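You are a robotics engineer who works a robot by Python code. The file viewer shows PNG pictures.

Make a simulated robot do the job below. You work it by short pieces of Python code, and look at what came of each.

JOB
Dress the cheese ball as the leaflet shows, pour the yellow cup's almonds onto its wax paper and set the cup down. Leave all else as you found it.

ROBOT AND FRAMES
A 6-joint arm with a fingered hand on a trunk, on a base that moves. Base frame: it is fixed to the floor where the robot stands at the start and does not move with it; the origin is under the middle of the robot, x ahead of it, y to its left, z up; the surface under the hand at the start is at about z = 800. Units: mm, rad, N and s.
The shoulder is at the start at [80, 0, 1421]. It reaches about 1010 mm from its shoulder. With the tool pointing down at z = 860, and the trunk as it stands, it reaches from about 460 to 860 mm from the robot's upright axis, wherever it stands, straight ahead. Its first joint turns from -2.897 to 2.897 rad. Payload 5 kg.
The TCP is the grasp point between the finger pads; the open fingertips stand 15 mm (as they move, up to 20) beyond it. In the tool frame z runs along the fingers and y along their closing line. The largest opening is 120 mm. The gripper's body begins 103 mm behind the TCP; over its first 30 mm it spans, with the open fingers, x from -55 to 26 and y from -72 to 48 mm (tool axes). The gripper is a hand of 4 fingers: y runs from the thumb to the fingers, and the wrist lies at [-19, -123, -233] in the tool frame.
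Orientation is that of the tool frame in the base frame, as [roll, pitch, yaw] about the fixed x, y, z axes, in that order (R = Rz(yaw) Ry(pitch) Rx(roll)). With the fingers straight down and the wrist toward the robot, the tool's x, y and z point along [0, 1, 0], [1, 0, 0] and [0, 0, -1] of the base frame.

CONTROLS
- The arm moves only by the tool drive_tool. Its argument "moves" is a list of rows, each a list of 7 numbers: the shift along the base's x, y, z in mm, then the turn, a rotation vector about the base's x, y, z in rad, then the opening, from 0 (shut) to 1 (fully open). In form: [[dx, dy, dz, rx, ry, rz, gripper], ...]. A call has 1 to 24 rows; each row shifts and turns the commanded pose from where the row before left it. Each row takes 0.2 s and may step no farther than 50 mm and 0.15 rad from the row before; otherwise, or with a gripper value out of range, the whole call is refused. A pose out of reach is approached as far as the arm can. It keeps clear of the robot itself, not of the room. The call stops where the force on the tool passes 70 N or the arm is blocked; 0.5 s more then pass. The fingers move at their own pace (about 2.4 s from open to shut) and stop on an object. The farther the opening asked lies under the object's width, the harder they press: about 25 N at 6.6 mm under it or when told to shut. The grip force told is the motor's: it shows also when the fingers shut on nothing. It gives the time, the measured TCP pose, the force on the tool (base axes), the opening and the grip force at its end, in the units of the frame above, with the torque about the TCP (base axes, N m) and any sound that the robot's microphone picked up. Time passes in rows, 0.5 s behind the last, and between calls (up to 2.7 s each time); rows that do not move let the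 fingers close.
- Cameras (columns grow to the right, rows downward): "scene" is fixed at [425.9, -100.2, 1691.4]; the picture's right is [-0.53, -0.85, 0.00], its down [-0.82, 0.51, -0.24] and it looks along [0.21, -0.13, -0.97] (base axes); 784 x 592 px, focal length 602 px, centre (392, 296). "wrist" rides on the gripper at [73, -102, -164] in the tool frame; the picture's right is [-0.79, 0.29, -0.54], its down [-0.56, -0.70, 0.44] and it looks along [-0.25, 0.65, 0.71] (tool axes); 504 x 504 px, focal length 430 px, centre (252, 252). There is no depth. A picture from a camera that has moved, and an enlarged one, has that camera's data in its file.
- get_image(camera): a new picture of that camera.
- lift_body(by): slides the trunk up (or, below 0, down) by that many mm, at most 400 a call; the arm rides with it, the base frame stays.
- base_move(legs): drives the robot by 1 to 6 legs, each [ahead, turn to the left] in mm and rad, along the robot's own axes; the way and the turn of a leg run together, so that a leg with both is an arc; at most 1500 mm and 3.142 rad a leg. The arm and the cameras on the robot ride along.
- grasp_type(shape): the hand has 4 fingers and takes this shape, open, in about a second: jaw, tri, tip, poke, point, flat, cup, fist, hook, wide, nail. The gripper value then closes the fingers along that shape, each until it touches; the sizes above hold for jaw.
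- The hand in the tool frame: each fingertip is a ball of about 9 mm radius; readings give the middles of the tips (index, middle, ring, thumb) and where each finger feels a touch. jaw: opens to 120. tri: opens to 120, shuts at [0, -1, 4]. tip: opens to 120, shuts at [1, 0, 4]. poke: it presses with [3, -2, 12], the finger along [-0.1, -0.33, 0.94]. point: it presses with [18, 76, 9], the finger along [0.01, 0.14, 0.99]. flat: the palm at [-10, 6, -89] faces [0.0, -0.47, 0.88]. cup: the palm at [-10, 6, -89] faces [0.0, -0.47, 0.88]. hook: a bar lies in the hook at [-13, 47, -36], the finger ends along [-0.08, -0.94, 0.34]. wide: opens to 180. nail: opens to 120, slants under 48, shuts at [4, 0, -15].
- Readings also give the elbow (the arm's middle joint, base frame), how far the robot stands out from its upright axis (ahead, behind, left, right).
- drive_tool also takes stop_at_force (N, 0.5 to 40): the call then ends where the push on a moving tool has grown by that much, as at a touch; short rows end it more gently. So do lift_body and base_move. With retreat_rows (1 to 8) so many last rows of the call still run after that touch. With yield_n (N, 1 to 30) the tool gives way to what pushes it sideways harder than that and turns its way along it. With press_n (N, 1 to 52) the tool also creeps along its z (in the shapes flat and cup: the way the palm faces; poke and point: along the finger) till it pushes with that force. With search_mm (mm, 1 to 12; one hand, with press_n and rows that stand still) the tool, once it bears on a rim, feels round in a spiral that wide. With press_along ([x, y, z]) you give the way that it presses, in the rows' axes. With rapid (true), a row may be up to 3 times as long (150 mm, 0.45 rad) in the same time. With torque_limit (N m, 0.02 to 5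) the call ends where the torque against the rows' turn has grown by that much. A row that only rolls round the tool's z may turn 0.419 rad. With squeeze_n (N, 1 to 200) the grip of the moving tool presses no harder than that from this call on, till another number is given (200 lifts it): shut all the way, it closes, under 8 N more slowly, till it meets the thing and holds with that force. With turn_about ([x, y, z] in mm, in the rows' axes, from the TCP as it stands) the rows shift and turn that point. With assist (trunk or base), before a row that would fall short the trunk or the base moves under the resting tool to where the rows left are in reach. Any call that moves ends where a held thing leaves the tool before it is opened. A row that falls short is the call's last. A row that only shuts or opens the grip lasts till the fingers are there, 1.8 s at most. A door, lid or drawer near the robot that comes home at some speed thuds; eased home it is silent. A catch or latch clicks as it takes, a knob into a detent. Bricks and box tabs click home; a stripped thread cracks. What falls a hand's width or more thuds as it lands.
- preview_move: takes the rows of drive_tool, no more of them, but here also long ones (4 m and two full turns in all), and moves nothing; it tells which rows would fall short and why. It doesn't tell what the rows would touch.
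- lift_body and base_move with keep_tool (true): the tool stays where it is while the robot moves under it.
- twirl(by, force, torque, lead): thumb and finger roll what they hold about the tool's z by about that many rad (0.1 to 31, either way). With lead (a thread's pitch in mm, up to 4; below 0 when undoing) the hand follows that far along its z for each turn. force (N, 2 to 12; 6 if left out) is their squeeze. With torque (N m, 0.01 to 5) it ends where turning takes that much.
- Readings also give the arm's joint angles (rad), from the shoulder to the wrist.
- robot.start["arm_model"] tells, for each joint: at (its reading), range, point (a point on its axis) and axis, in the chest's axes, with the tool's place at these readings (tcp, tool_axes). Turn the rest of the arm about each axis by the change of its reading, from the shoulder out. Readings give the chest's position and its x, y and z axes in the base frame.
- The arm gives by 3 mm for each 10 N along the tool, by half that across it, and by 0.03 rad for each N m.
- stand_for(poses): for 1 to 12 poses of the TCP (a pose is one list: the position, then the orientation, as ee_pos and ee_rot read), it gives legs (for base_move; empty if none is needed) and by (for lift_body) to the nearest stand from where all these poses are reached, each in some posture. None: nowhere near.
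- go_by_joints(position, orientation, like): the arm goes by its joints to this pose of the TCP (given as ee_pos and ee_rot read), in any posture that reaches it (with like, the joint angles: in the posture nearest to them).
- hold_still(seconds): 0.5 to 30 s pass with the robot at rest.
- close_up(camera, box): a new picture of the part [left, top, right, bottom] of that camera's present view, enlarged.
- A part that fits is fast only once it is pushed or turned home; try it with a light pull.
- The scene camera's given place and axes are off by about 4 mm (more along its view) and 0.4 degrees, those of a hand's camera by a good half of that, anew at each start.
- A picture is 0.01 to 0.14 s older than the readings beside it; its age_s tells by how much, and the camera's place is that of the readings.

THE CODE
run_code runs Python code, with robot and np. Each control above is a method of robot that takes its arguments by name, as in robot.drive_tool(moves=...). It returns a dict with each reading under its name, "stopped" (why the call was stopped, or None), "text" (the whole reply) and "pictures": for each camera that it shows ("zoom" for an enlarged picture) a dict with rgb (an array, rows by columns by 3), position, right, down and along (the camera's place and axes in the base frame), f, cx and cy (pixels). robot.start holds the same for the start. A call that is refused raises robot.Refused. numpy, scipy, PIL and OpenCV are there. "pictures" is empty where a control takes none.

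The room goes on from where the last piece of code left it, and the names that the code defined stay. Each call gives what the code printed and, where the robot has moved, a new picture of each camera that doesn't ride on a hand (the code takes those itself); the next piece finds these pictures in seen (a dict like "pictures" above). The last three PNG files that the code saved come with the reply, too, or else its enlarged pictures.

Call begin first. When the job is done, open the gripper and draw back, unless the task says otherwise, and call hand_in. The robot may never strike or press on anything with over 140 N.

Request:
begin()

```text
The code runs in /workdir/runs/start0.
clock: 0.0
ee_pos: [515.7, -296.7, 1017.8]
ee_rot: [3.142, 0.0, 1.571]
ft_force: [-0.1, -1.1, 0.8]
moment: [-0.02, 0.02, 0.02]
opening: 119.8
grip_force: 0.1
shape: jaw
fingertips: [[8.4, 68.2, 4.0], [-13.9, 68.5, 4.9], [-36.3, 69.2, 0.2], [0.0, -68.5, 2.0]]
joint angles: [0.789, 0.332, 0.0, 1.984, 0.454, -1.803, -0.565]
elbow: [196.1, -120.8, 1048.4]
trunk travel left (down, up): [-700.0, 140.0]
robot x, y, heading: [0.9, 1.5, -0.004]
stands out: [608.0, 296.0, 338.0, 370.0]
chest position: [-0.5, -0.6, 1421.5]
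chest axes: [[1.0, 0.0, -0.0001], [0.0, 1.0, 0.0001], [0.0001, -0.0001, 1.0]]
at 0 s; pictures: scene
```

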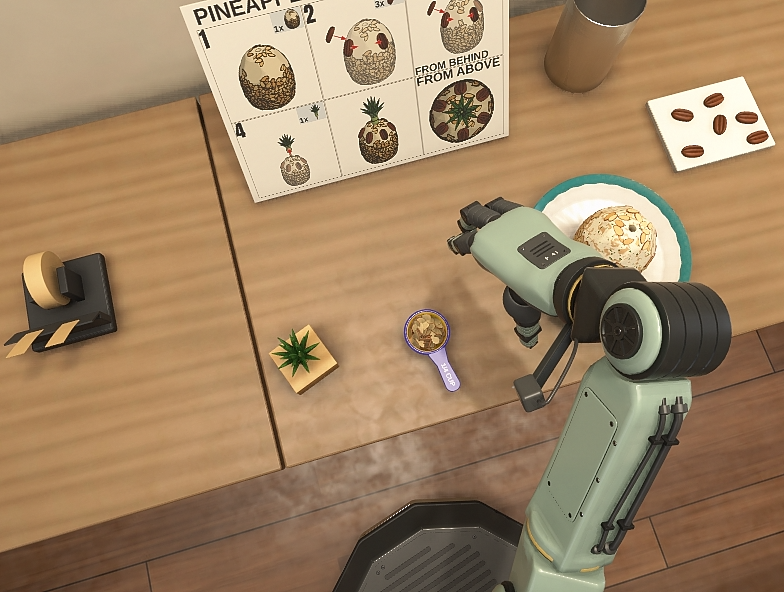

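```python
print(robot.start.keys())
for k,v in robot.start.items():
    if k not in('pictures',): print(k, v)
for k,p in robot.start['pictures'].items():
    print(k,{a:b for a,b in p.items() if a!='rgb'})
from PIL import Image
def save(p,name):
    Image.fromarray(p['rgb']).save(name)
r=robot.close_up(camera='scene',box=[170,0,530,210]); print(r['text']); save(r['pictures']['zoom'],'a.png')
r=robot.get_image(camera='wrist'); save(r['pictures']['wrist'],'b.png');print(r['text'])
```

```text
dict_keys(['stopped', 'text', 'clock', 'ee_pos', 'ee_rot', 'ft_force', 'moment', 'opening', 'grip_force', 'shape', 'fingertips', 'joint angles', 'elbow', 'trunk travel left (down, up)', 'robot x, y, heading', 'stands out', 'chest position', 'chest axes', 'pictures', 'arm_model'])
stopped None
text clock: 0.0
ee_pos: [515.7, -296.7, 1017.8]
ee_rot: [3.142, 0.0, 1.571]
ft_force: [-0.1, -1.1, 0.8]
moment: [-0.02, 0.02, 0.02]
opening: 119.8
grip_force: 0.1
shape: jaw
fingertips: [[8.4, 68.2, 4.0], [-13.9, 68.5, 4.9], [-36.3, 69.2, 0.2], [0.0, -68.5, 2.0]]
joint angles: [0.789, 0.332, 0.0, 1.984, 0.454, -1.803, -0.565]
elbow: [196.1, -120.8, 1048.4]
trunk travel left (down, up): [-700.0, 140.0]
robot x, y, heading: [0.9, 1.5, -0.004]
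stands out: [608.0, 296.0, 338.0, 370.0]
chest position: [-0.5, -0.6, 1421.5]
chest axes: [[1.0, 0.0, -0.0001], [0.0, 1.0, 0.0001], [0.0001, -0.0001, 1.0]]
clock 0.0
ee_pos [515.7, -296.7, 1017.8]
ee_rot [3.142, 0.0, 1.571]
ft_force [-0.1, -1.1, 0.8]
moment [-0.02, 0.02, 0.02]
opening 119.8
grip_force 0.1
shape jaw
fingertips [[8.4, 68.2, 4.0], [-13.9, 68.5, 4.9], [-36.3, 69.2, 0.2], [0.0, -68.5, 2.0]]
joint angles [0.789, 0.332, 0.0, 1.984, 0.454, -1.803, -0.565]
elbow [196.1, -120.8, 1048.4]
trunk travel left (down, up) [-700.0, 140.0]
robot x, y, heading [0.9, 1.5, -0.004]
stands out [608.0, 296.0, 338.0, 370.0]
chest position [-0.5, -0.6, 1421.5]
chest axes [[1.0, 0.0, -0.0001], [0.0, 1.0, 0.0001], [0.0001, -0.0001, 1.0]]
arm_model {'at': [0.78941, 0.33126, 0.0, 1.98496, 0.45413, -1.80327, -0.56584], 'range': [[-2.86234, 2.86234], [-1.15192, 2.16421], [0.0, 0.0], [0.03491, 2.56563], [-2.86234, 2.86234], [-2.00713, 2.00713], [-3.00197, 3.00197]], 'point': [[79.9, 0.2, 105.1], [79.9, 0.1, 0.1], [107.9, -28.1, -115.4], [199.0, -119.9, -372.3], [273.7, -195.3, -326.9], [393.3, -315.8, -170.2], [435.4, -315.9, -226.1]], 'axis': [[0.0001, -0.0001, -1.0], [-0.71, -0.7042, 0.0], [0.0, 0.0, 0.0], [-0.71, -0.7042, 0.0], [0.5174, -0.5216, 0.6784], [-0.4285, -0.8441, -0.3223], [0.6016, -0.0004, -0.7988]], 'slides': [False, False, False, False, False, False, False], 'tcp': [516.2, -296.5, -403.2], 'tool_axes': [[0.0002, 1.0, -0.0003], [1.0, -0.0002, -0.0002], [-0.0002, -0.0003, -1.0]]}
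scene {'position': array([ 425.9, -100.2, 1691.4]), 'right': array([-0.5261, -0.8504,  0.    ]), 'down': array([-0.825 ,  0.5104, -0.2426]), 'along': array([ 0.2063, -0.1277, -0.9701]), 'f': 601.8, 'cx': 392.0, 'cy': 296.0, 'age_s': 0.108}
wrist {'position': array([ 414.7, -224.3, 1182.1]), 'right': array([ 0.2886, -0.7898,  0.5413]), 'down': array([-0.6997, -0.5599, -0.4439]), 'along': array([ 0.6536, -0.2506, -0.7141]), 'f': 430.4, 'cx': 252.0, 'cy': 252.0, 'age_s': 0.104}
2.18 times; it has an f, cx and cy of its own
taken
at 0 s; pictures: a.png, b.png
```

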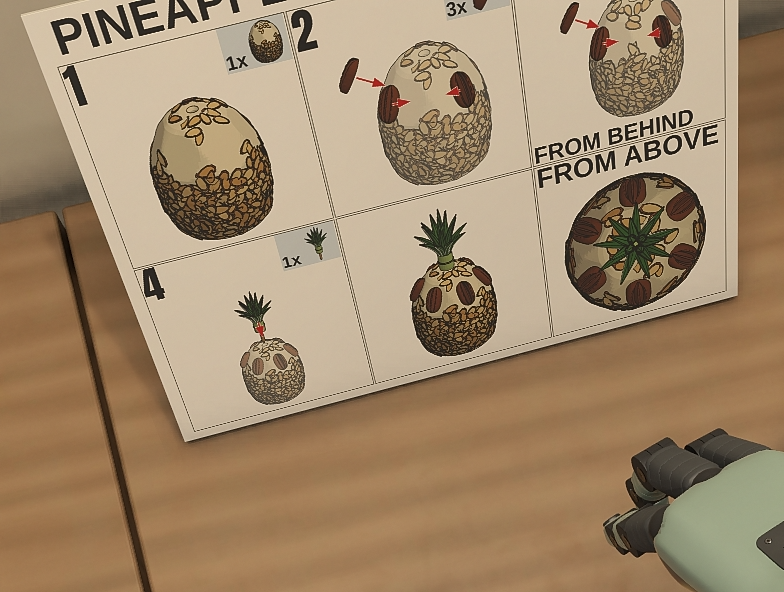

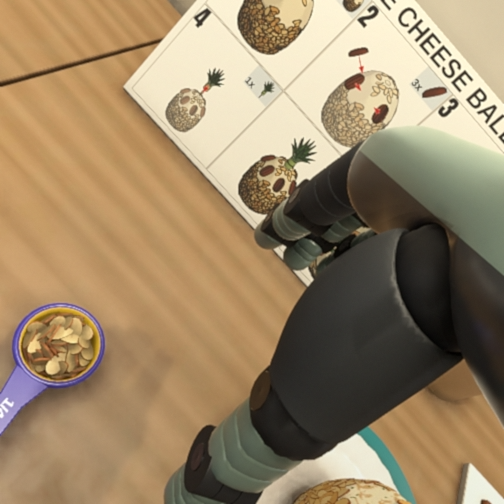

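```python
r=robot.close_up(camera='scene',box=[370,290,500,400]); save(r['pictures']['zoom'],'a.png')
r=robot.close_up(camera='wrist',box=[0,280,140,440]); save(r['pictures']['zoom'],'b.png')
r=robot.close_up(camera='scene',box=[520,60,784,300]); save(r['pictures']['zoom'],'c.png')
```

```text
at 0 s; pictures: a.png, b.png, c.png
```

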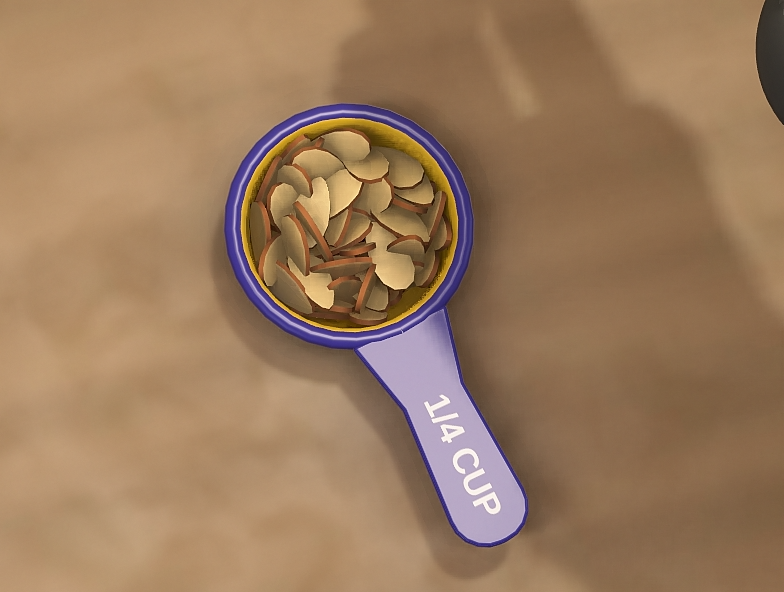

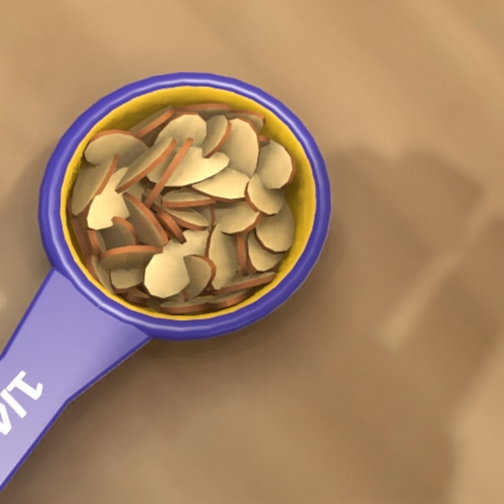

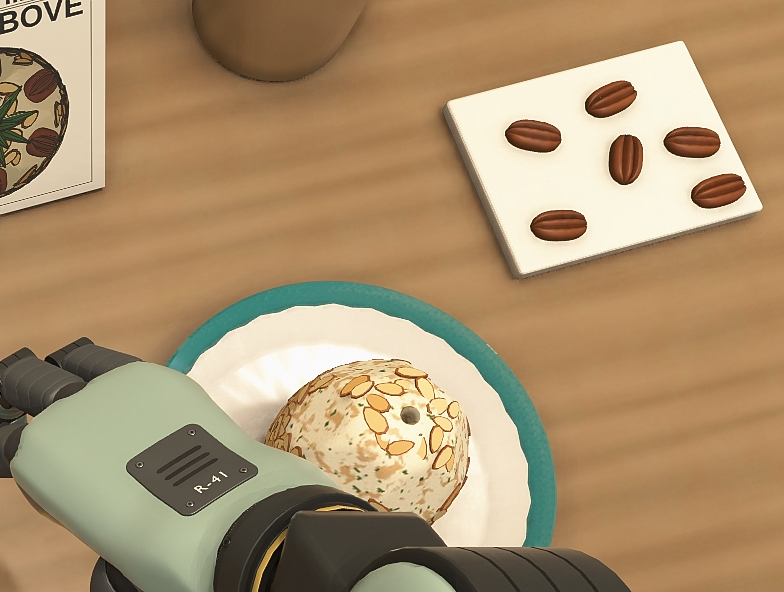

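```python
from scipy.spatial.transform import Rotation as Rot
import cv2
def ray(p,u,v):
    d=np.array(p['along'])+np.array(p['right'])*(u-p['cx'])/p['f']+np.array(p['down'])*(v-p['cy'])/p['f']
    return np.array(p['position'],float), d/np.linalg.norm(d)
def onz(p,u,v,z):
    o,d=ray(p,u,v); return o+d*(z-o[2])/d[2]
def proj(p,X):
    X=np.array(X,float)-p['position']; z=X@p['along']
    return np.array([p['cx']+p['f']*(X@p['right'])/z, p['cy']+p['f']*(X@p['down'])/z])
def tri(obs):
    A=np.zeros((3,3));b=np.zeros(3)
    for p,u,v in obs:
        o,d=ray(p,u,v);M=np.eye(3)-np.outer(d,d);A+=M;b+=M@o
    X=np.linalg.solve(A,b)
    res=[np.linalg.norm(np.cross(X-ray(*o)[0],ray(*o)[1])) for o in obs]
    return X,np.round(res,1)
np.set_printoptions(precision=3,suppress=True,linewidth=150)
S0=robot.start['pictures']['scene']
for n,(u,v,z) in dict(ball=(632,229,910),plate=(612,255,810),cup=(428,330,835),handle=(453,387,835),crown=(304,360,830),board=(710,125,810),tumb=(575,65,800),leafL=(255,203,800),leafR=(509,136,800),edge1=(283,468,800),edge2=(784,327,800),tape=(70,300,800),back=(198,97,800)).items():
    print(n,onz(S0,u,v,z))
```

```text
ball [ 499.093 -534.085  910.   ]
plate [ 490.768 -537.728  810.   ]
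cup [ 537.514 -230.544  835.   ]
handle [ 449.907 -216.498  835.   ]
crown [594.992 -56.146 830.   ]
board [ 585.054 -806.455  810.   ]
tumb [ 794.864 -691.987  800.   ]
leafL [ 859.418 -112.608  800.   ]
leafR [ 744.189 -522.209  800.   ]
edge1 [482.326  47.479 800.   ]
edge2 [ 263.615 -694.718  800.   ]
tape [868.349 203.176 800.   ]
back [1075.713 -122.574  800.   ]
at 0 s; pictures: none, as the robot has not moved
```

```python
ST={'r':robot.start,'g':1.0}
def upd(r):
    if 'ee_pos' in r: ST['r']=r
    return r
def pos(): return np.array(ST['r']['ee_pos'],float)
def ori(): return Rot.from_euler('xyz',ST['r']['ee_rot'])
def brief(r):
    keys=['clock','ee_pos','ee_rot','ft_force','moment','opening','grip_force','joint angles','elbow']
    print(' | '.join(f"{k}:{r[k]}" for k in keys if k in r), '| STOP:',r['stopped'])
    ex=[l for l in r['text'].split('\n') if l.split(':')[0] not in keys+['shape','fingertips','trunk travel left (down, up)','robot x, y, heading','stands out','chest position','chest axes']]
    if ex: print('   ',' / '.join(ex))
def rows_to(P,R=None,g=None,step=40,rstep=0.12,p0=None,R0=None):
    p0=pos() if p0 is None else p0; R0=ori() if R0 is None else R0
    d=np.array(P,float)-p0
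    rv=np.zeros(3) if R is None else (R*R0.inv()).as_rotvec()
    n=max(1,int(np.ceil(max(np.linalg.norm(d)/step,np.linalg.norm(rv)/rstep))))
    g=ST['g'] if g is None else g
    return [list(map(float,list(d/n)+list(rv/n)+[g])) for _ in range(n)]
def drive(rows,quiet=False,**kw):
    r=None
    for i in range(0,len(rows),24):
        r=upd(robot.drive_tool(moves=rows[i:i+24],**kw)); ST['g']=rows[min(i+23,len(rows)-1)][6]
        if r['stopped']: break
    if not quiet or r['stopped']: brief(r)
    return r
def goto(P,R=None,g=None,step=40,rstep=0.12,quiet=False,**kw):
    return drive(rows_to(P,R,g,step,rstep),quiet=quiet,**kw)
def prev(P,R=None):
    d=np.array(P,float)-pos(); rv=np.zeros(3) if R is None else (R*ori().inv()).as_rotvec()
    r=robot.preview_move(moves=[list(map(float,list(d)+list(rv)+[ST['g']]))]); print(r['text'])
def Rdown(yaw): # yaw: heading of tool y (wrist->fingers)
    return Rot.from_euler('xyz',[np.pi,0,np.pi/2+yaw])
def wr(name=None):
    p=robot.get_image(camera='wrist')['pictures']['wrist']
    if name: save(p,name)
    return p
def zoom(cam,box,name=None):
    p=robot.close_up(camera=cam,box=[int(b) for b in box])['pictures']['zoom']
    if name: save(p,name)
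    return p
prev([520,60,1100],Rdown(0))
r=goto([520,60,1100],Rdown(0))
w=wr('a.png')
```

```text
would fall short: row 1 (row 1: joint 5 at its end (1 is at the shoulder); short by 58.0 mm and 0.0 rad; the last pose is in reach with the trunk moved by 50.0 mm; with assist the robot looks for a place from which the rows are in reach)
fingertips at the last pose, as now bent (base frame): [[589.0, 68.0, 1096.0], [590.0, 46.0, 1095.0], [590.0, 24.0, 1100.0], [452.0, 60.0, 1098.0]]
clock:2.3 | ee_pos:[520.5, -0.8, 1084.0] | ee_rot:[3.138, 0.001, 1.567] | ft_force:[1.0, -0.1, 0.2] | moment:[0.03, 0.02, 0.02] | opening:119.7 | grip_force:0.1 | joint angles:[0.058, 0.222, 0.0, 2.443, 0.035, -2.016, -0.026] | elbow:[205.4, -7.1, 1030.5] | STOP: None
    out of reach, approached as far as the arm can: row 9 (row 9: joint 5 at its end (1 is at the shoulder); short by 24.0 mm and 0.0 rad) / joints allow a turn about the tool's z of: [0.175, -0.175]
at 2 s; pictures: scene, a.png
```

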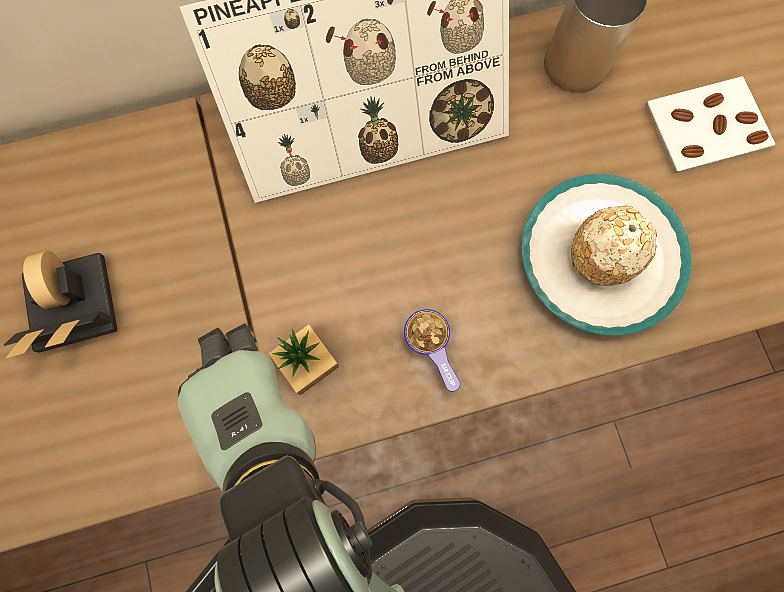

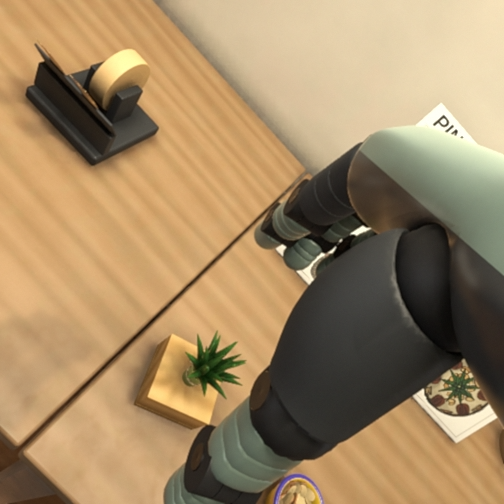

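```python
W0=robot.start['pictures']['wrist']; R0_=Rot.from_euler('xyz',robot.start['ee_rot']); P0_=np.array(robot.start['ee_pos'])
CAM={k:R0_.inv().apply(W0[k]) for k in('right','down','along')}; CAM['position']=R0_.inv().apply(W0['position']-P0_)
print(CAM)
def camat(P,R):
    return dict(position=np.array(P)+R.apply(CAM['position']),right=R.apply(CAM['right']),down=R.apply(CAM['down']),along=R.apply(CAM['along']),f=W0['f'],cx=252,cy=252)
L=[(859,-112,800),(744,-522,800),(920,-130,1080),(805,-540,1080)]
for P,R in [([520,-330,1050],Rdown(-0.6)),([520,-330,1080],Rdown(-0.7)*Rot.from_rotvec([-0.3,0,0])),([520,-330,1080],Rdown(-0.7)*Rot.from_rotvec([0.3,0,0]))]:
    c=camat(P,R); print([proj(c,x).round() for x in L], R.apply([0,0,1])); prev(P,R)
```

```text
{'right': array([-0.79 ,  0.288, -0.541]), 'down': array([-0.56 , -0.7  ,  0.444]), 'along': array([-0.251,  0.654,  0.714]), 'position': array([  72.421, -101.052, -164.259])}
[array([-175.,   71.]), array([231., 227.]), array([-195., -404.]), array([382.,  33.])] [ 0. -0. -1.]
every row is in reach
fingertips at the last pose, as now bent (base frame): [[581.0, -360.0, 1047.0], [570.0, -378.0, 1046.0], [557.0, -397.0, 1051.0], [464.0, -289.0, 1048.0]]
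[array([-331.,  176.]), array([153., 298.]), array([-283., -241.]), array([270., 112.])] [ 0.226 -0.19  -0.955]
every row is in reach
fingertips at the last pose, as now bent (base frame): [[576.0, -364.0, 1097.0], [563.0, -382.0, 1096.0], [548.0, -398.0, 1101.0], [471.0, -286.0, 1058.0]]
[array([-153.,   29.]), array([257., 153.]), array([-374., -572.]), array([419., -66.])] [-0.226  0.19  -0.955]
would fall short: row 1 (row 1: joint 5 at its end (1 is at the shoulder); short by 317.0 mm and 0.733 rad; the last pose is in reach with the trunk moved by 50.0 mm; with assist the robot looks for a place from which the rows are in reach)
fingertips at the last pose, as now bent (base frame): [[575.0, -363.0, 1057.0], [561.0, -380.0, 1056.0], [548.0, -398.0, 1060.0], [470.0, -285.0, 1099.0]]
at 2 s; pictures: scene
```

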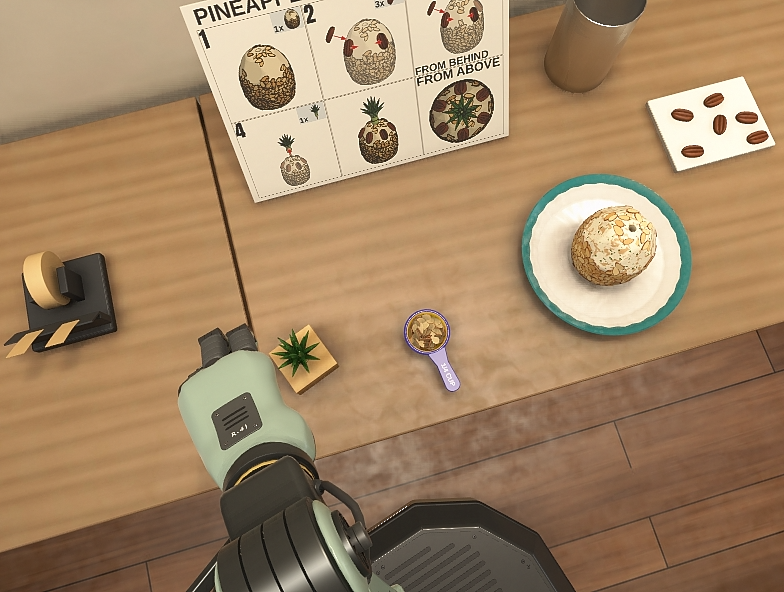

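```python
P,R=[520,-330,1080],Rdown(-0.35)*Rot.from_rotvec([-0.45,0,0])
c=camat(P,R); print([proj(c,x).round() for x in L], R.apply([0,0,1])); prev(P,R)
r=goto(P,R)
w=wr('a.png')
```

```text
[array([-160.,  207.]), array([188., 384.]), array([-22., -45.]), array([320., 212.])] [ 0.409 -0.149 -0.9  ]
every row is in reach
fingertips at the last pose, as now bent (base frame): [[582.0, -342.0, 1107.0], [576.0, -363.0, 1106.0], [567.0, -383.0, 1111.0], [463.0, -307.0, 1048.0]]
clock:4.7 | ee_pos:[520.0, -329.5, 1080.2] | ee_rot:[2.685, 0.001, 1.224] | ft_force:[0.6, 0.4, 0.0] | moment:[-0.01, 0.04, -0.07] | opening:119.7 | grip_force:0.0 | joint angles:[0.869, 0.133, 0.0, 2.224, 0.475, -1.342, -0.372] | elbow:[140.1, -70.5, 1022.1] | STOP: None
    joints allow a turn about the tool's z of: [1.745, -1.396]
at 5 s; pictures: scene, a.png
```

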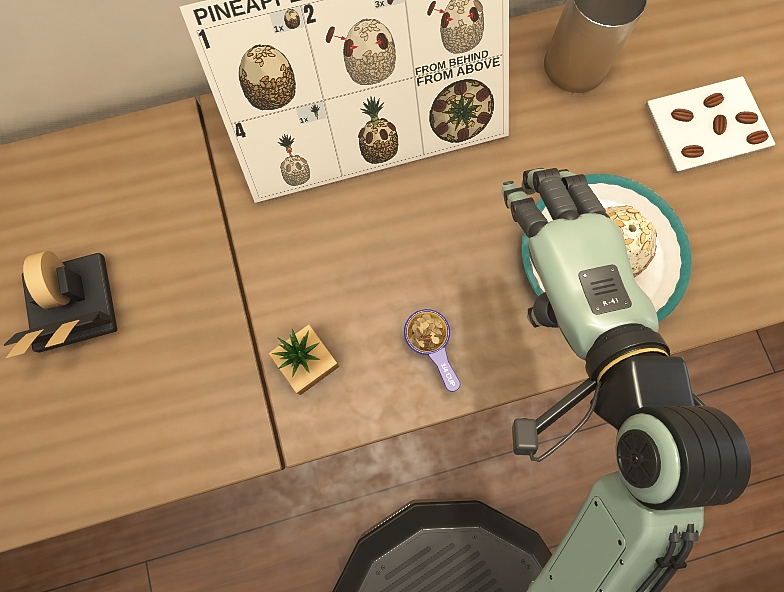

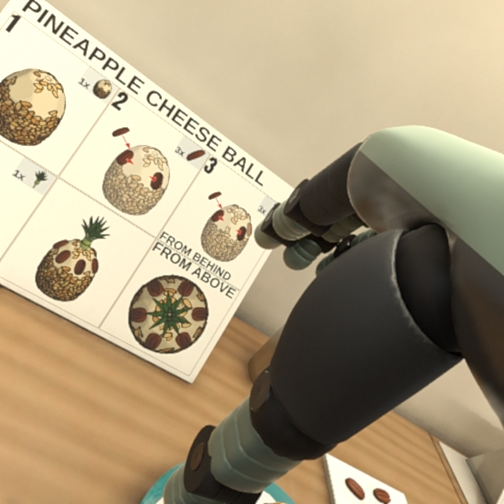

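```python
def rect(p,name,corn,size):
    H=cv2.getPerspectiveTransform(np.float32(corn),np.float32([[0,0],[size[0],0],size,[0,size[1]]]))
    Image.fromarray(cv2.warpPerspective(p['rgb'],H,tuple(size),flags=cv2.INTER_CUBIC)).save(name)
z1=zoom('wrist',[85,95,215,225],'a.png')
z2=zoom('wrist',[175,150,305,280],'b.png')
z3=zoom('wrist',[110,250,230,370],'c.png')
```

```text
at 5 s; pictures: a.png, b.png, c.png
```

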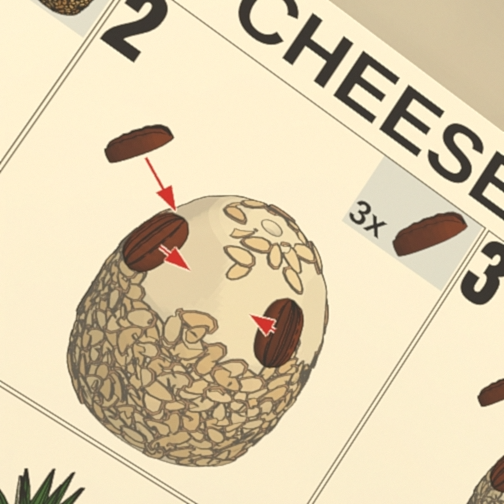

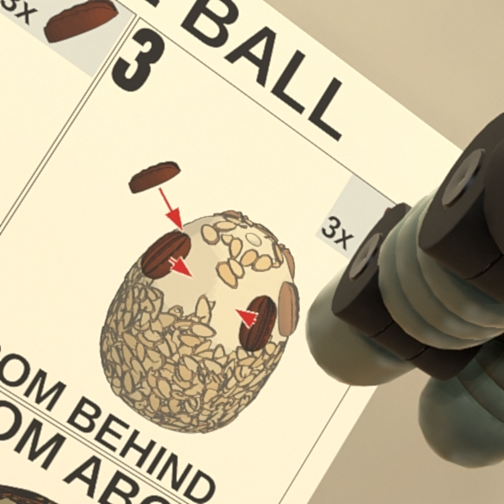

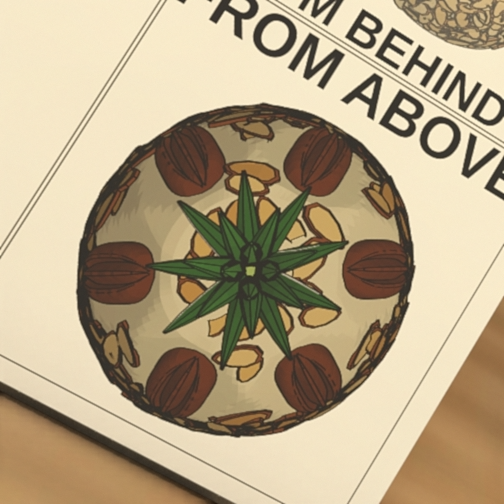

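```python
z1=zoom('wrist',[15,200,130,315],'a.png')
z2=zoom('scene',[230,90,420,200],'b.png')
z3=zoom('scene',[400,0,520,150],'c.png')
```

```text
at 5 s; pictures: a.png, b.png, c.png
```

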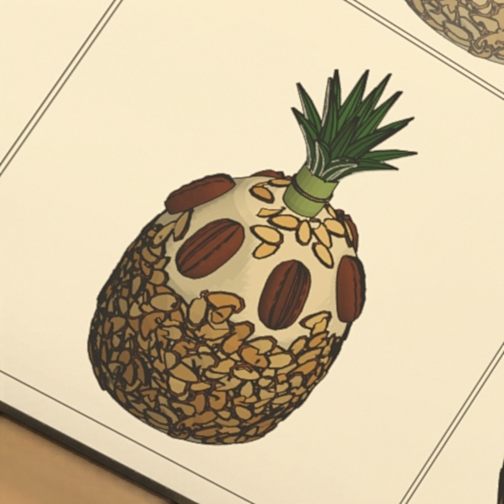

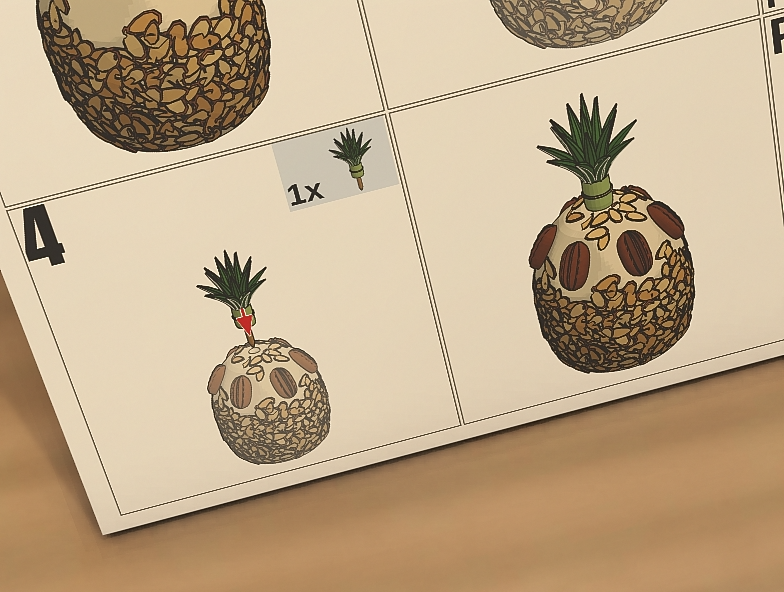

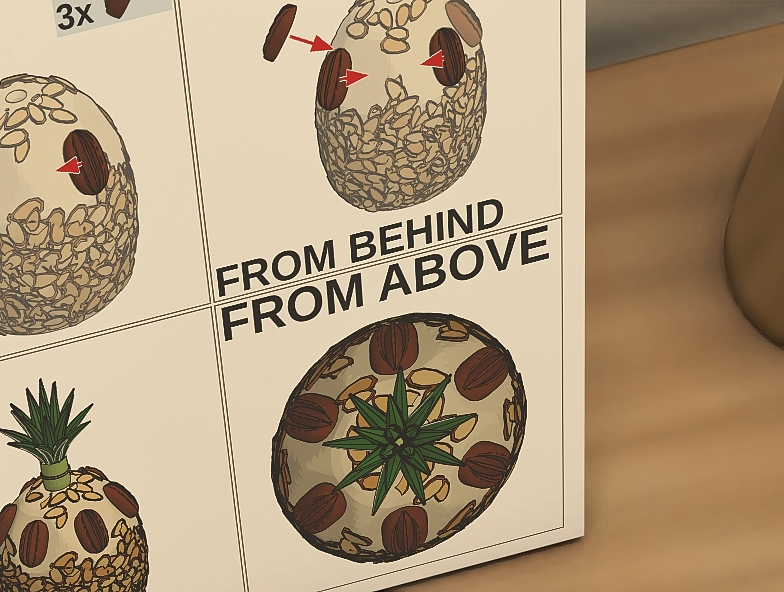

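```python
P,R=[330,-620,1100],Rdown(-1.45)*Rot.from_rotvec([-0.3,0,0])
c=camat(P,R); print([proj(c,x).round() for x in [(495,-535,870),(585,-806,810),(400,-1100,800)]], R.apply([0,0,1])); prev(P,R)
r=goto([470,-470,1090],Rdown(-0.9)*Rot.from_rotvec([-0.4,0,0]))
r=goto(P,R)
w1=wr('a.png')
```

```text
[array([-317.,  501.]), array([-58., 234.]), array([174., 232.])] [ 0.036 -0.293 -0.955]
every row is in reach
fingertips at the last pose, as now bent (base frame): [[346.0, -683.0, 1117.0], [324.0, -687.0, 1116.0], [302.0, -688.0, 1121.0], [322.0, -554.0, 1079.0]]
clock:6.1 | ee_pos:[468.5, -470.8, 1090.8] | ee_rot:[2.743, -0.005, 0.674] | ft_force:[0.0, -0.1, 0.0] | moment:[-0.01, 0.02, -0.01] | opening:119.7 | grip_force:0.1 | joint angles:[0.92, 0.267, 0.0, 2.114, 0.023, -1.337, -0.012] | elbow:[168.7, -115.5, 1038.2] | STOP: None
    joints allow a turn about the tool's z of: [1.571, -1.571]
clock:7.9 | ee_pos:[332.1, -617.2, 1099.6] | ee_rot:[2.844, 0.005, 0.12] | ft_force:[-0.5, 0.2, -0.2] | moment:[-0.02, 0.03, 0.0] | opening:119.7 | grip_force:0.0 | joint angles:[1.119, 0.463, 0.0, 1.894, -0.271, -1.443, 0.23] | elbow:[176.2, -194.1, 1074.3] | STOP: None
    joints allow a turn about the tool's z of: [1.396, -1.92]
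at 8 s; pictures: scene, a.png
```

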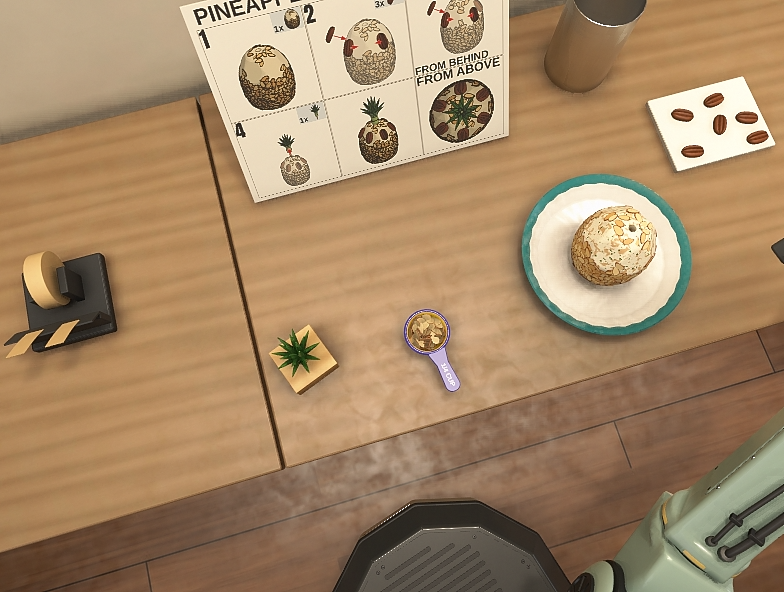

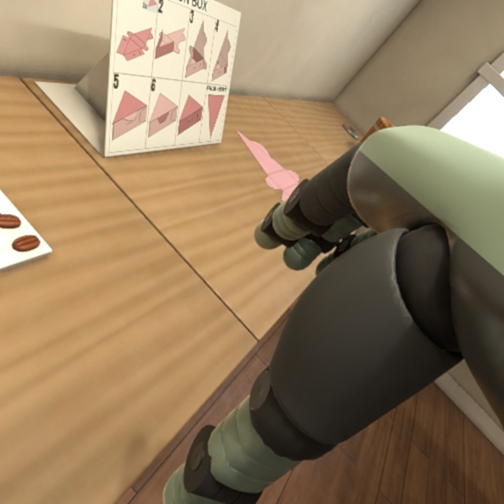

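```python
zb=zoom('scene',[548,195,680,295],'a.png')
zp=zoom('scene',[644,70,780,173],'b.png')
zc=zoom('scene',[240,310,372,410],'c.png')
for z in (zb,zp,zc): print({k:v for k,v in z.items() if k!='rgb'},z['rgb'].shape)
```

```text
{'position': array([ 425.9, -100.2, 1691.4]), 'right': array([-0.526, -0.85 ,  0.   ]), 'down': array([-0.825,  0.51 , -0.243]), 'along': array([ 0.206, -0.128, -0.97 ]), 'f': 3562.4, 'cx': -922.2, 'cy': 597.9, 'age_s': 0.098} (592, 784, 3)
{'position': array([ 425.9, -100.2, 1691.4]), 'right': array([-0.526, -0.85 ,  0.   ]), 'down': array([-0.825,  0.51 , -0.243]), 'along': array([ 0.206, -0.128, -0.97 ]), 'f': 3458.7, 'cx': -1447.2, 'cy': 1299.0, 'age_s': 0.098} (592, 784, 3)
{'position': array([ 425.9, -100.2, 1691.4]), 'right': array([-0.526, -0.85 ,  0.   ]), 'down': array([-0.825,  0.51 , -0.243]), 'along': array([ 0.206, -0.128, -0.97 ]), 'f': 3562.4, 'cx': 901.1, 'cy': -82.9, 'age_s': 0.098} (592, 784, 3)
at 8 s; pictures: a.png, b.png, c.png
```

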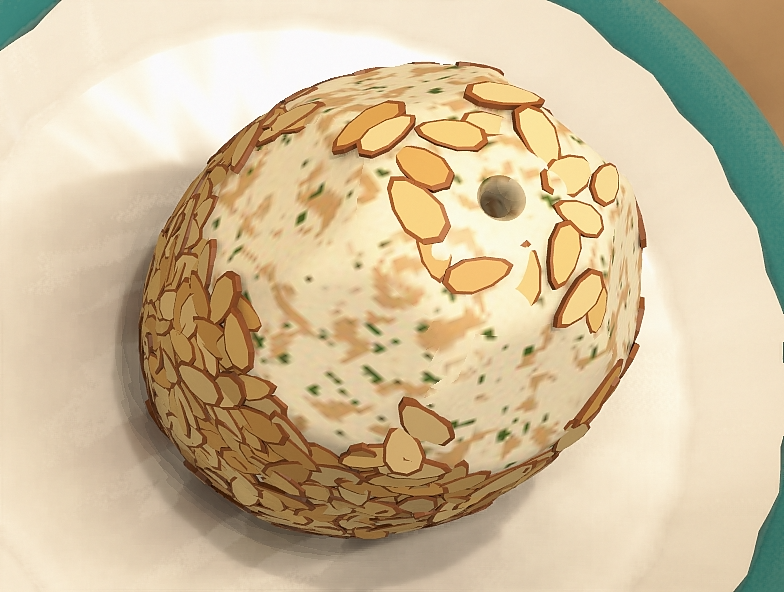

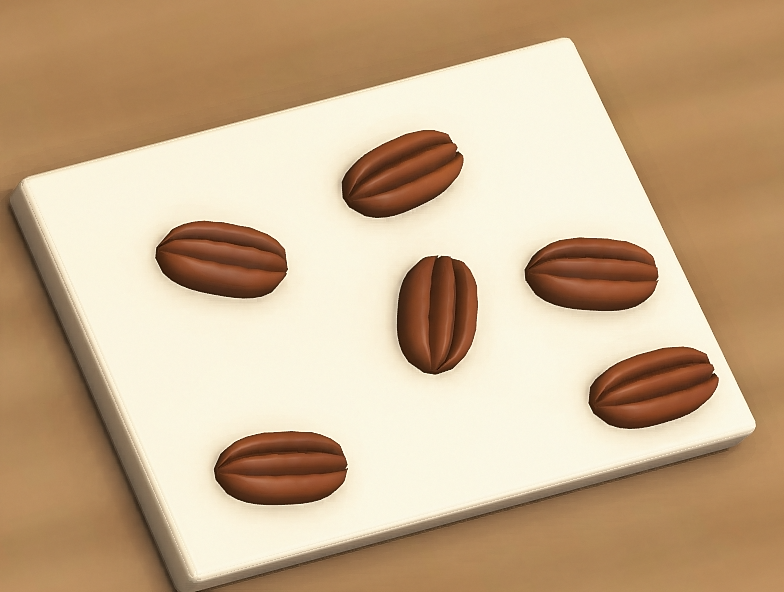

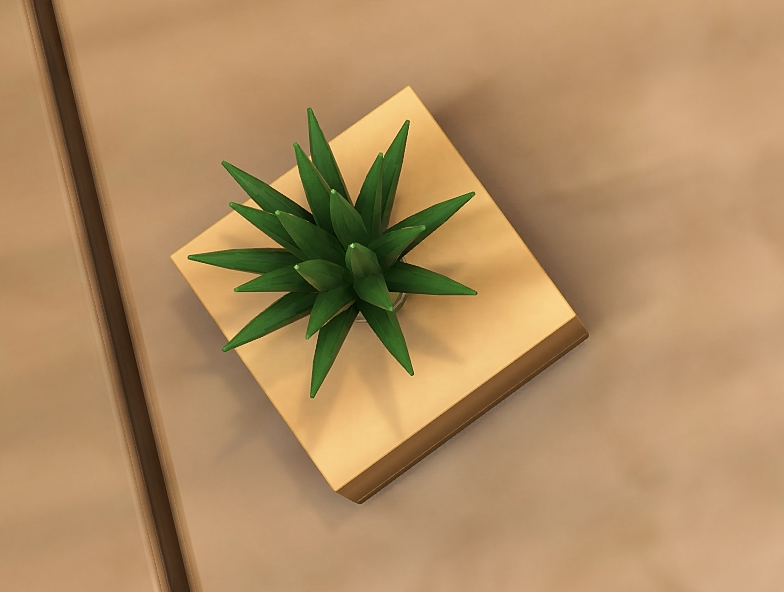

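```python
AM=robot.start['arm_model']
q_at=np.array(AM['at']); JR=np.array(AM['range']); JP=np.array(AM['point']); JA=np.array(AM['axis'])
T_p=np.array(AM['tcp']); T_R=np.array(AM['tool_axes']).T
IDX=[0,1,3,4,5,6]
def rod(a,t):
    a=a/np.linalg.norm(a);K=np.array([[0,-a[2],a[1]],[a[2],0,-a[0]],[-a[1],a[0],0]]);return np.eye(3)+np.sin(t)*K+(1-np.cos(t))*K@K
def fk(q,full=False):
    R=np.eye(3);t=np.zeros(3);pts=[];axs=[]
    for i in IDX:
        pts.append(R@JP[i]+t);axs.append(R@JA[i])
        Ri=rod(JA[i],q[i]-q_at[i]); ti=JP[i]-Ri@JP[i]
        t=R@ti+t;R=R@Ri
    if full: return R@T_p+t,R@T_R,np.array(pts),np.array(axs)
    return R@T_p+t,R@T_R
r=ST['r']; print(fk(r['joint angles'])[0]+r['chest position'],r['ee_pos'])
r=goto([480,-400,1100],Rdown(-0.3)*Rot.from_rotvec([-0.4,0,0]))
for sh in ['tip','nail']:
    r=upd(robot.grasp_type(shape=sh)); print(sh,r['fingertips'],r['opening'])
    for g in [0.6,0.4,0.3,0.25,0.2,0.15,0.0]:
        r=drive([[0,0,0,0,0,0,g]],quiet=True); print(g,r['opening'],r['fingertips'])
        if g==0.15: wr(sh+'.png'); 
s=zoom('scene',[480,60,784,380],'c.png')
```

```text
[ 331.587 -617.587 1101.183] [332.1, -617.2, 1099.6]
clock:10.4 | ee_pos:[479.5, -400.8, 1099.9] | ee_rot:[2.741, 0.004, 1.269] | ft_force:[-0.1, -0.3, 0.4] | moment:[0.01, 0.01, -0.02] | opening:119.7 | grip_force:0.0 | joint angles:[1.063, 0.286, 0.0, 2.119, 0.637, -1.52, -0.485] | elbow:[152.6, -133.2, 1040.8] | STOP: None
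    joints allow a turn about the tool's z of: [1.745, -1.047]
tip [[1.1, 62.4, 5.1], [-11.6, -3.0, -49.7], [-33.4, -9.6, -63.2], [-0.4, -70.1, 2.7]] 116.0
0.6 74.3 [[0.0, 44.7, 4.9], [-11.5, -3.6, -55.7], [-32.5, -9.5, -65.0], [-0.3, -48.3, 4.1]]
0.4 45.7 [[0.0, 32.9, 4.5], [-11.0, -3.4, -55.9], [-33.0, -7.8, -65.8], [-0.5, -33.7, 3.3]]
0.3 37.1 [[1.5, 27.6, 3.2], [-11.6, -4.2, -55.3], [-33.0, -7.8, -65.8], [-0.3, -28.2, 3.0]]
0.25 28.5 [[1.1, 23.5, 5.2], [-10.5, -4.3, -54.8], [-33.0, -7.8, -65.8], [0.0, -24.6, 4.4]]
0.2 23.1 [[1.3, 19.4, 4.8], [-10.4, -4.8, -56.6], [-33.0, -7.8, -65.8], [0.0, -19.6, 3.9]]
0.15 19.2 [[2.1, 12.5, 3.6], [-11.6, -3.9, -55.4], [-33.4, -7.8, -67.0], [0.2, -15.9, 2.2]]
0.0 0.0 [[2.7, 4.8, 5.0], [-11.5, -4.8, -59.4], [-32.7, -7.7, -68.9], [0.6, -7.0, 2.6]]
nail [[-0.5, 63.2, 4.8], [-11.0, -5.4, -56.1], [-33.2, -8.0, -66.2], [0.5, -65.7, 2.7]] 108.2
0.6 71.9 [[-0.1, 45.3, 5.2], [-10.7, -5.4, -55.3], [-32.7, -7.7, -65.4], [-0.5, -46.2, 4.9]]
0.4 48.5 [[2.9, 32.8, -14.1], [-11.8, -4.6, -54.5], [-32.7, -7.7, -65.4], [2.1, -34.1, -15.7]]
0.3 34.1 [[3.3, 25.9, -15.0], [-12.0, -4.2, -55.7], [-33.0, -8.9, -65.7], [2.9, -27.9, -17.0]]
0.25 30.1 [[3.9, 24.5, -15.3], [-11.6, -4.2, -55.2], [-33.2, -7.6, -64.8], [3.2, -25.3, -17.5]]
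0.2 23.7 [[3.5, 20.9, -15.0], [-11.2, -4.5, -55.3], [-33.2, -7.6, -64.8], [2.7, -21.9, -17.2]]
0.15 17.4 [[5.2, 18.3, -14.8], [-12.4, -4.0, -56.0], [-33.4, -8.0, -66.0], [2.8, -18.6, -16.6]]
0.0 0.0 [[6.3, 7.2, -14.9], [-12.4, -4.0, -56.0], [-33.4, -8.0, -66.0], [2.2, -9.1, -15.3]]
at 29 s; pictures: scene, tip.png, nail.png, c.png
```

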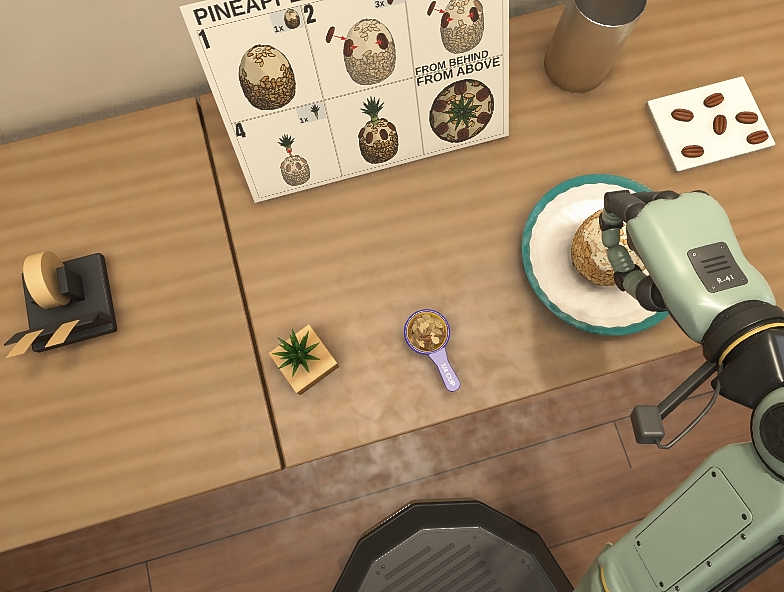

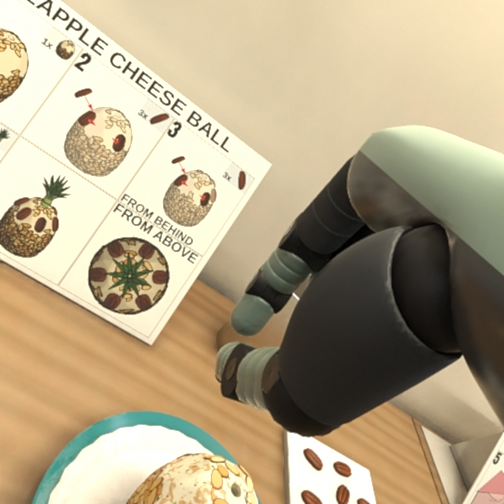

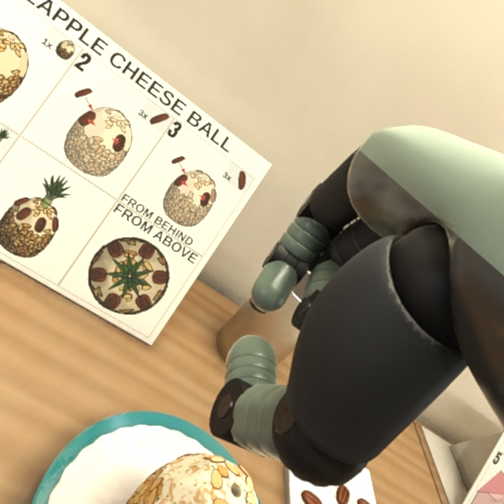

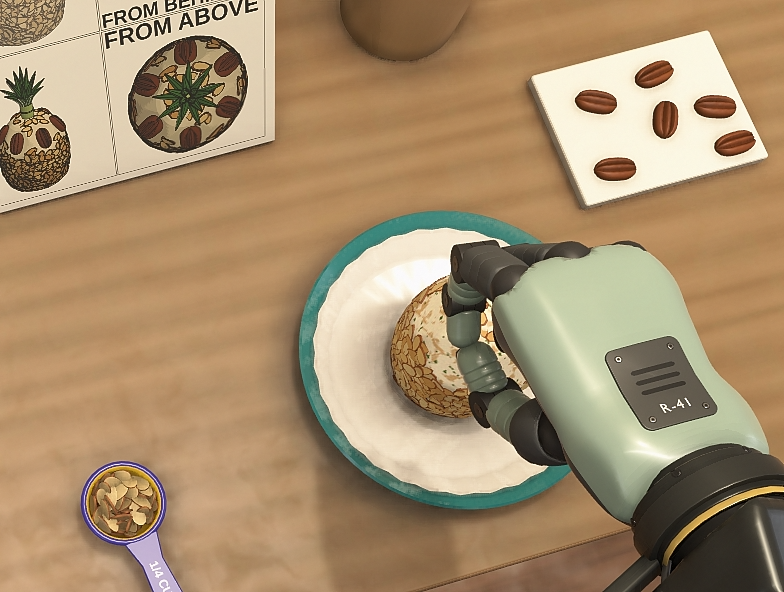

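```python
def chest(r=None):
    r=r or ST['r']; return np.array(r['chest position'],float), np.array(r['chest axes'],float).T
LO=JR[IDX,0];HI=JR[IDX,1]
def ik(P,R,q0,ch=None,it=60,marg=0.03):
    cp,cR=ch or chest()
    Pt=cR.T@(np.array(P,float)-cp); Rt=cR.T@R.as_matrix()
    q=np.array(q0,float)
    for k in range(it):
        p,Rm,pts,axs=fk(q,True)
        ep=Pt-p; er=Rot.from_matrix(Rt@Rm.T).as_rotvec()
        if np.linalg.norm(ep)<0.3 and np.linalg.norm(er)<0.002: return q,True
        J=np.vstack([np.cross(axs,p-pts).T,axs.T*300]); e=np.r_[ep,er*300]
        dq=np.linalg.solve(J.T@J+np.eye(6)*100,J.T@e)
        m=np.abs(dq).max()
        if m>0.4: dq*=0.4/m
        q[IDX]=np.clip(q[IDX]+dq,LO+marg,HI-marg)
    return q,False
def qnow(): return np.array(ST['r']['joint angles'],float)
def margin(q): return float(np.min(np.minimum(q[IDX]-LO,HI-q[IDX])))
# tool pose for a camera at Cpos looking at target through pixel (u,v), with roll psi about the ray
def view_pose(Cpos,T,u,v,psi):
    dt=CAM['along']+CAM['right']*(u-252)/W0['f']+CAM['down']*(v-252)/W0['f']; dt/=np.linalg.norm(dt)
    dw=np.array(T,float)-Cpos; dw/=np.linalg.norm(dw)
    R=Rot.align_vectors([dw,[0,0,-1]],[dt,[0,0,1]],weights=[np.inf,1])[0]
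    R=Rot.from_rotvec(dw*psi)*R
    return np.array(Cpos)-R.apply(CAM['position']),R
r=upd(robot.grasp_type(shape='tip')); r=drive([[0,0,0,0,0,0,0.0]],quiet=True)
B=np.array([495,-535,880.])
for az in [100,130,160,190,220,250]:
  for el in [35,60,85]:
    C=B+300*np.array([np.cos(np.radians(el))*np.cos(np.radians(az)),np.cos(np.radians(el))*np.sin(np.radians(az)),np.sin(np.radians(el))])
    out=[]
    for psi in [-1,-0.5,0,0.5,1]:
        P,R=view_pose(C,B,130,250,psi); q,ok=ik(P,R,qnow())
        if ok: out.append((psi,P.round().tolist(),round(margin(q),2)))
    print(az,el,out)
```

```text
100 35 [(-1, [446.0, -488.0, 986.0], 0.74), (-0.5, [422.0, -477.0, 964.0], 0.67), (0, [412.0, -459.0, 937.0], 0.65), (0.5, [420.0, -439.0, 911.0], 0.68), (1, [441.0, -422.0, 892.0], 0.76)]
100 60 [(-1, [454.0, -537.0, 999.0], 0.41), (-0.5, [429.0, -518.0, 986.0], 0.4), (0, [418.0, -491.0, 969.0], 0.4), (0.5, [424.0, -462.0, 953.0], 0.4), (1, [444.0, -438.0, 942.0], 0.4)]
100 85 [(-1, [463.0, -587.0, 990.0], 0.45), (-0.5, [437.0, -565.0, 988.0], 0.29), (0, [426.0, -533.0, 985.0], 0.17), (0.5, [430.0, -500.0, 982.0], 0.08)]
130 35 [(-1, [429.0, -519.0, 986.0], 0.67), (-0.5, [403.0, -521.0, 964.0], 0.69), (0, [386.0, -511.0, 937.0], 0.71), (0.5, [382.0, -490.0, 911.0], 0.73), (1, [392.0, -464.0, 892.0], 0.74)]
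130 60 [(-1, [461.0, -557.0, 999.0], 0.44), (-0.5, [430.0, -553.0, 986.0], 0.46), (0, [406.0, -535.0, 969.0], 0.48), (0.5, [397.0, -507.0, 953.0], 0.49), (1, [402.0, -476.0, 942.0], 0.5)]
130 85 [(-0.5, [460.0, -590.0, 988.0], 0.45), (0, [434.0, -568.0, 985.0], 0.31), (0.5, [422.0, -537.0, 982.0], 0.19), (1, [426.0, -504.0, 980.0], 0.09)]
160 35 [(-1, [429.0, -554.0, 986.0], 0.63), (-0.5, [408.0, -569.0, 964.0], 0.68), (0, [388.0, -569.0, 937.0], 0.73), (0.5, [374.0, -552.0, 911.0], 0.78), (1, [370.0, -525.0, 892.0], 0.83)]
160 60 [(-1, [476.0, -571.0, 999.0], 0.38), (-0.5, [448.0, -584.0, 986.0], 0.43), (0, [418.0, -580.0, 969.0], 0.46), (0.5, [396.0, -560.0, 953.0], 0.47), (1, [385.0, -530.0, 942.0], 0.46)]
160 85 [(0, [459.0, -594.0, 985.0], 0.44), (0.5, [432.0, -574.0, 982.0], 0.33), (1, [419.0, -543.0, 980.0], 0.2)]
190 35 [(-1, [448.0, -584.0, 986.0], 0.35), (-0.5, [437.0, -608.0, 964.0], 0.45)]
190 60 [(-1, [497.0, -576.0, 999.0], 0.28), (-0.5, [478.0, -601.0, 986.0], 0.4), (0, [451.0, -612.0, 969.0], 0.52), (0.5, [422.0, -606.0, 953.0], 0.53), (1, [398.0, -586.0, 942.0], 0.48)]
190 85 [(-1, [547.0, -567.0, 990.0], 0.19), (1, [433.0, -579.0, 980.0], 0.37)]
220 35 []
220 60 [(-1, [517.0, -569.0, 999.0], 0.24)]
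220 85 [(-1, [556.0, -537.0, 990.0], 0.23)]
250 35 []
250 60 []
250 85 [(-0.5, [560.0, -538.0, 988.0], 0.28)]
at 36 s; pictures: scene
```

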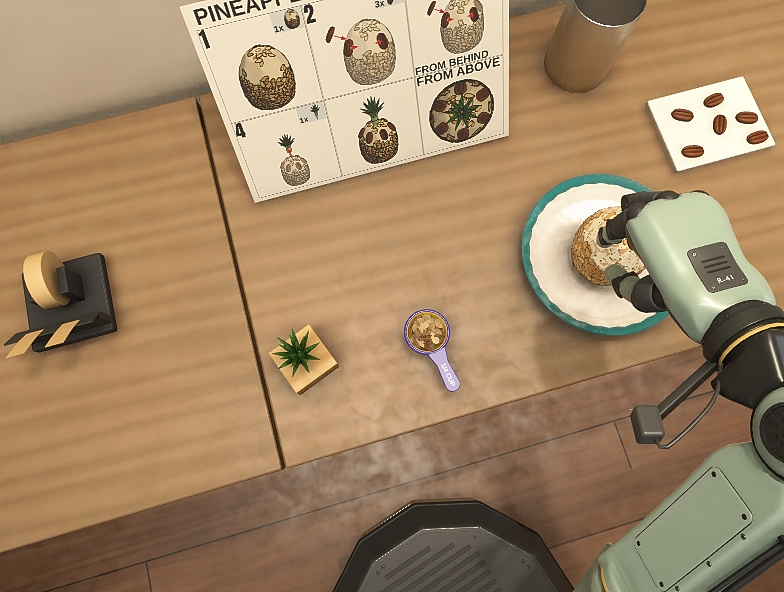

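```python
print([onz(zb,502,197,z).round(1) for z in (900,920,940)], onz(S0,607,254,815))
def sph(az,el): 
    az,el=np.radians(az),np.radians(el); return np.array([np.cos(el)*np.cos(az),np.cos(el)*np.sin(az),np.sin(el)])
V={}
def view(name,az,el,psi,D=340,T=B,u=130,v=250,half=110,fn=None):
    P,R=view_pose(T+D*sph(az,el),T,u,v,psi)
    r=goto(P,R,quiet=True)
    if r['stopped'] or 'out of reach' in r['text']: brief(r)
    robot.hold_still(seconds=0.5)
    V[name]=zoom('wrist',[u-half,v-half,u+half,v+half],fn or name+'.png')
    return V[name]
view('top',160,86,0.3)
view('s1',190,50,-0.5)
view('s2',130,35,-0.5)
```

```text
[array([ 500.5, -541. ,  900. ]), array([ 498.6, -529.9,  920. ]), array([ 496.7, -518.7,  940. ])] [ 495.707 -529.713  815.   ]
at 45 s; pictures: scene, top.png, s1.png, s2.png
```

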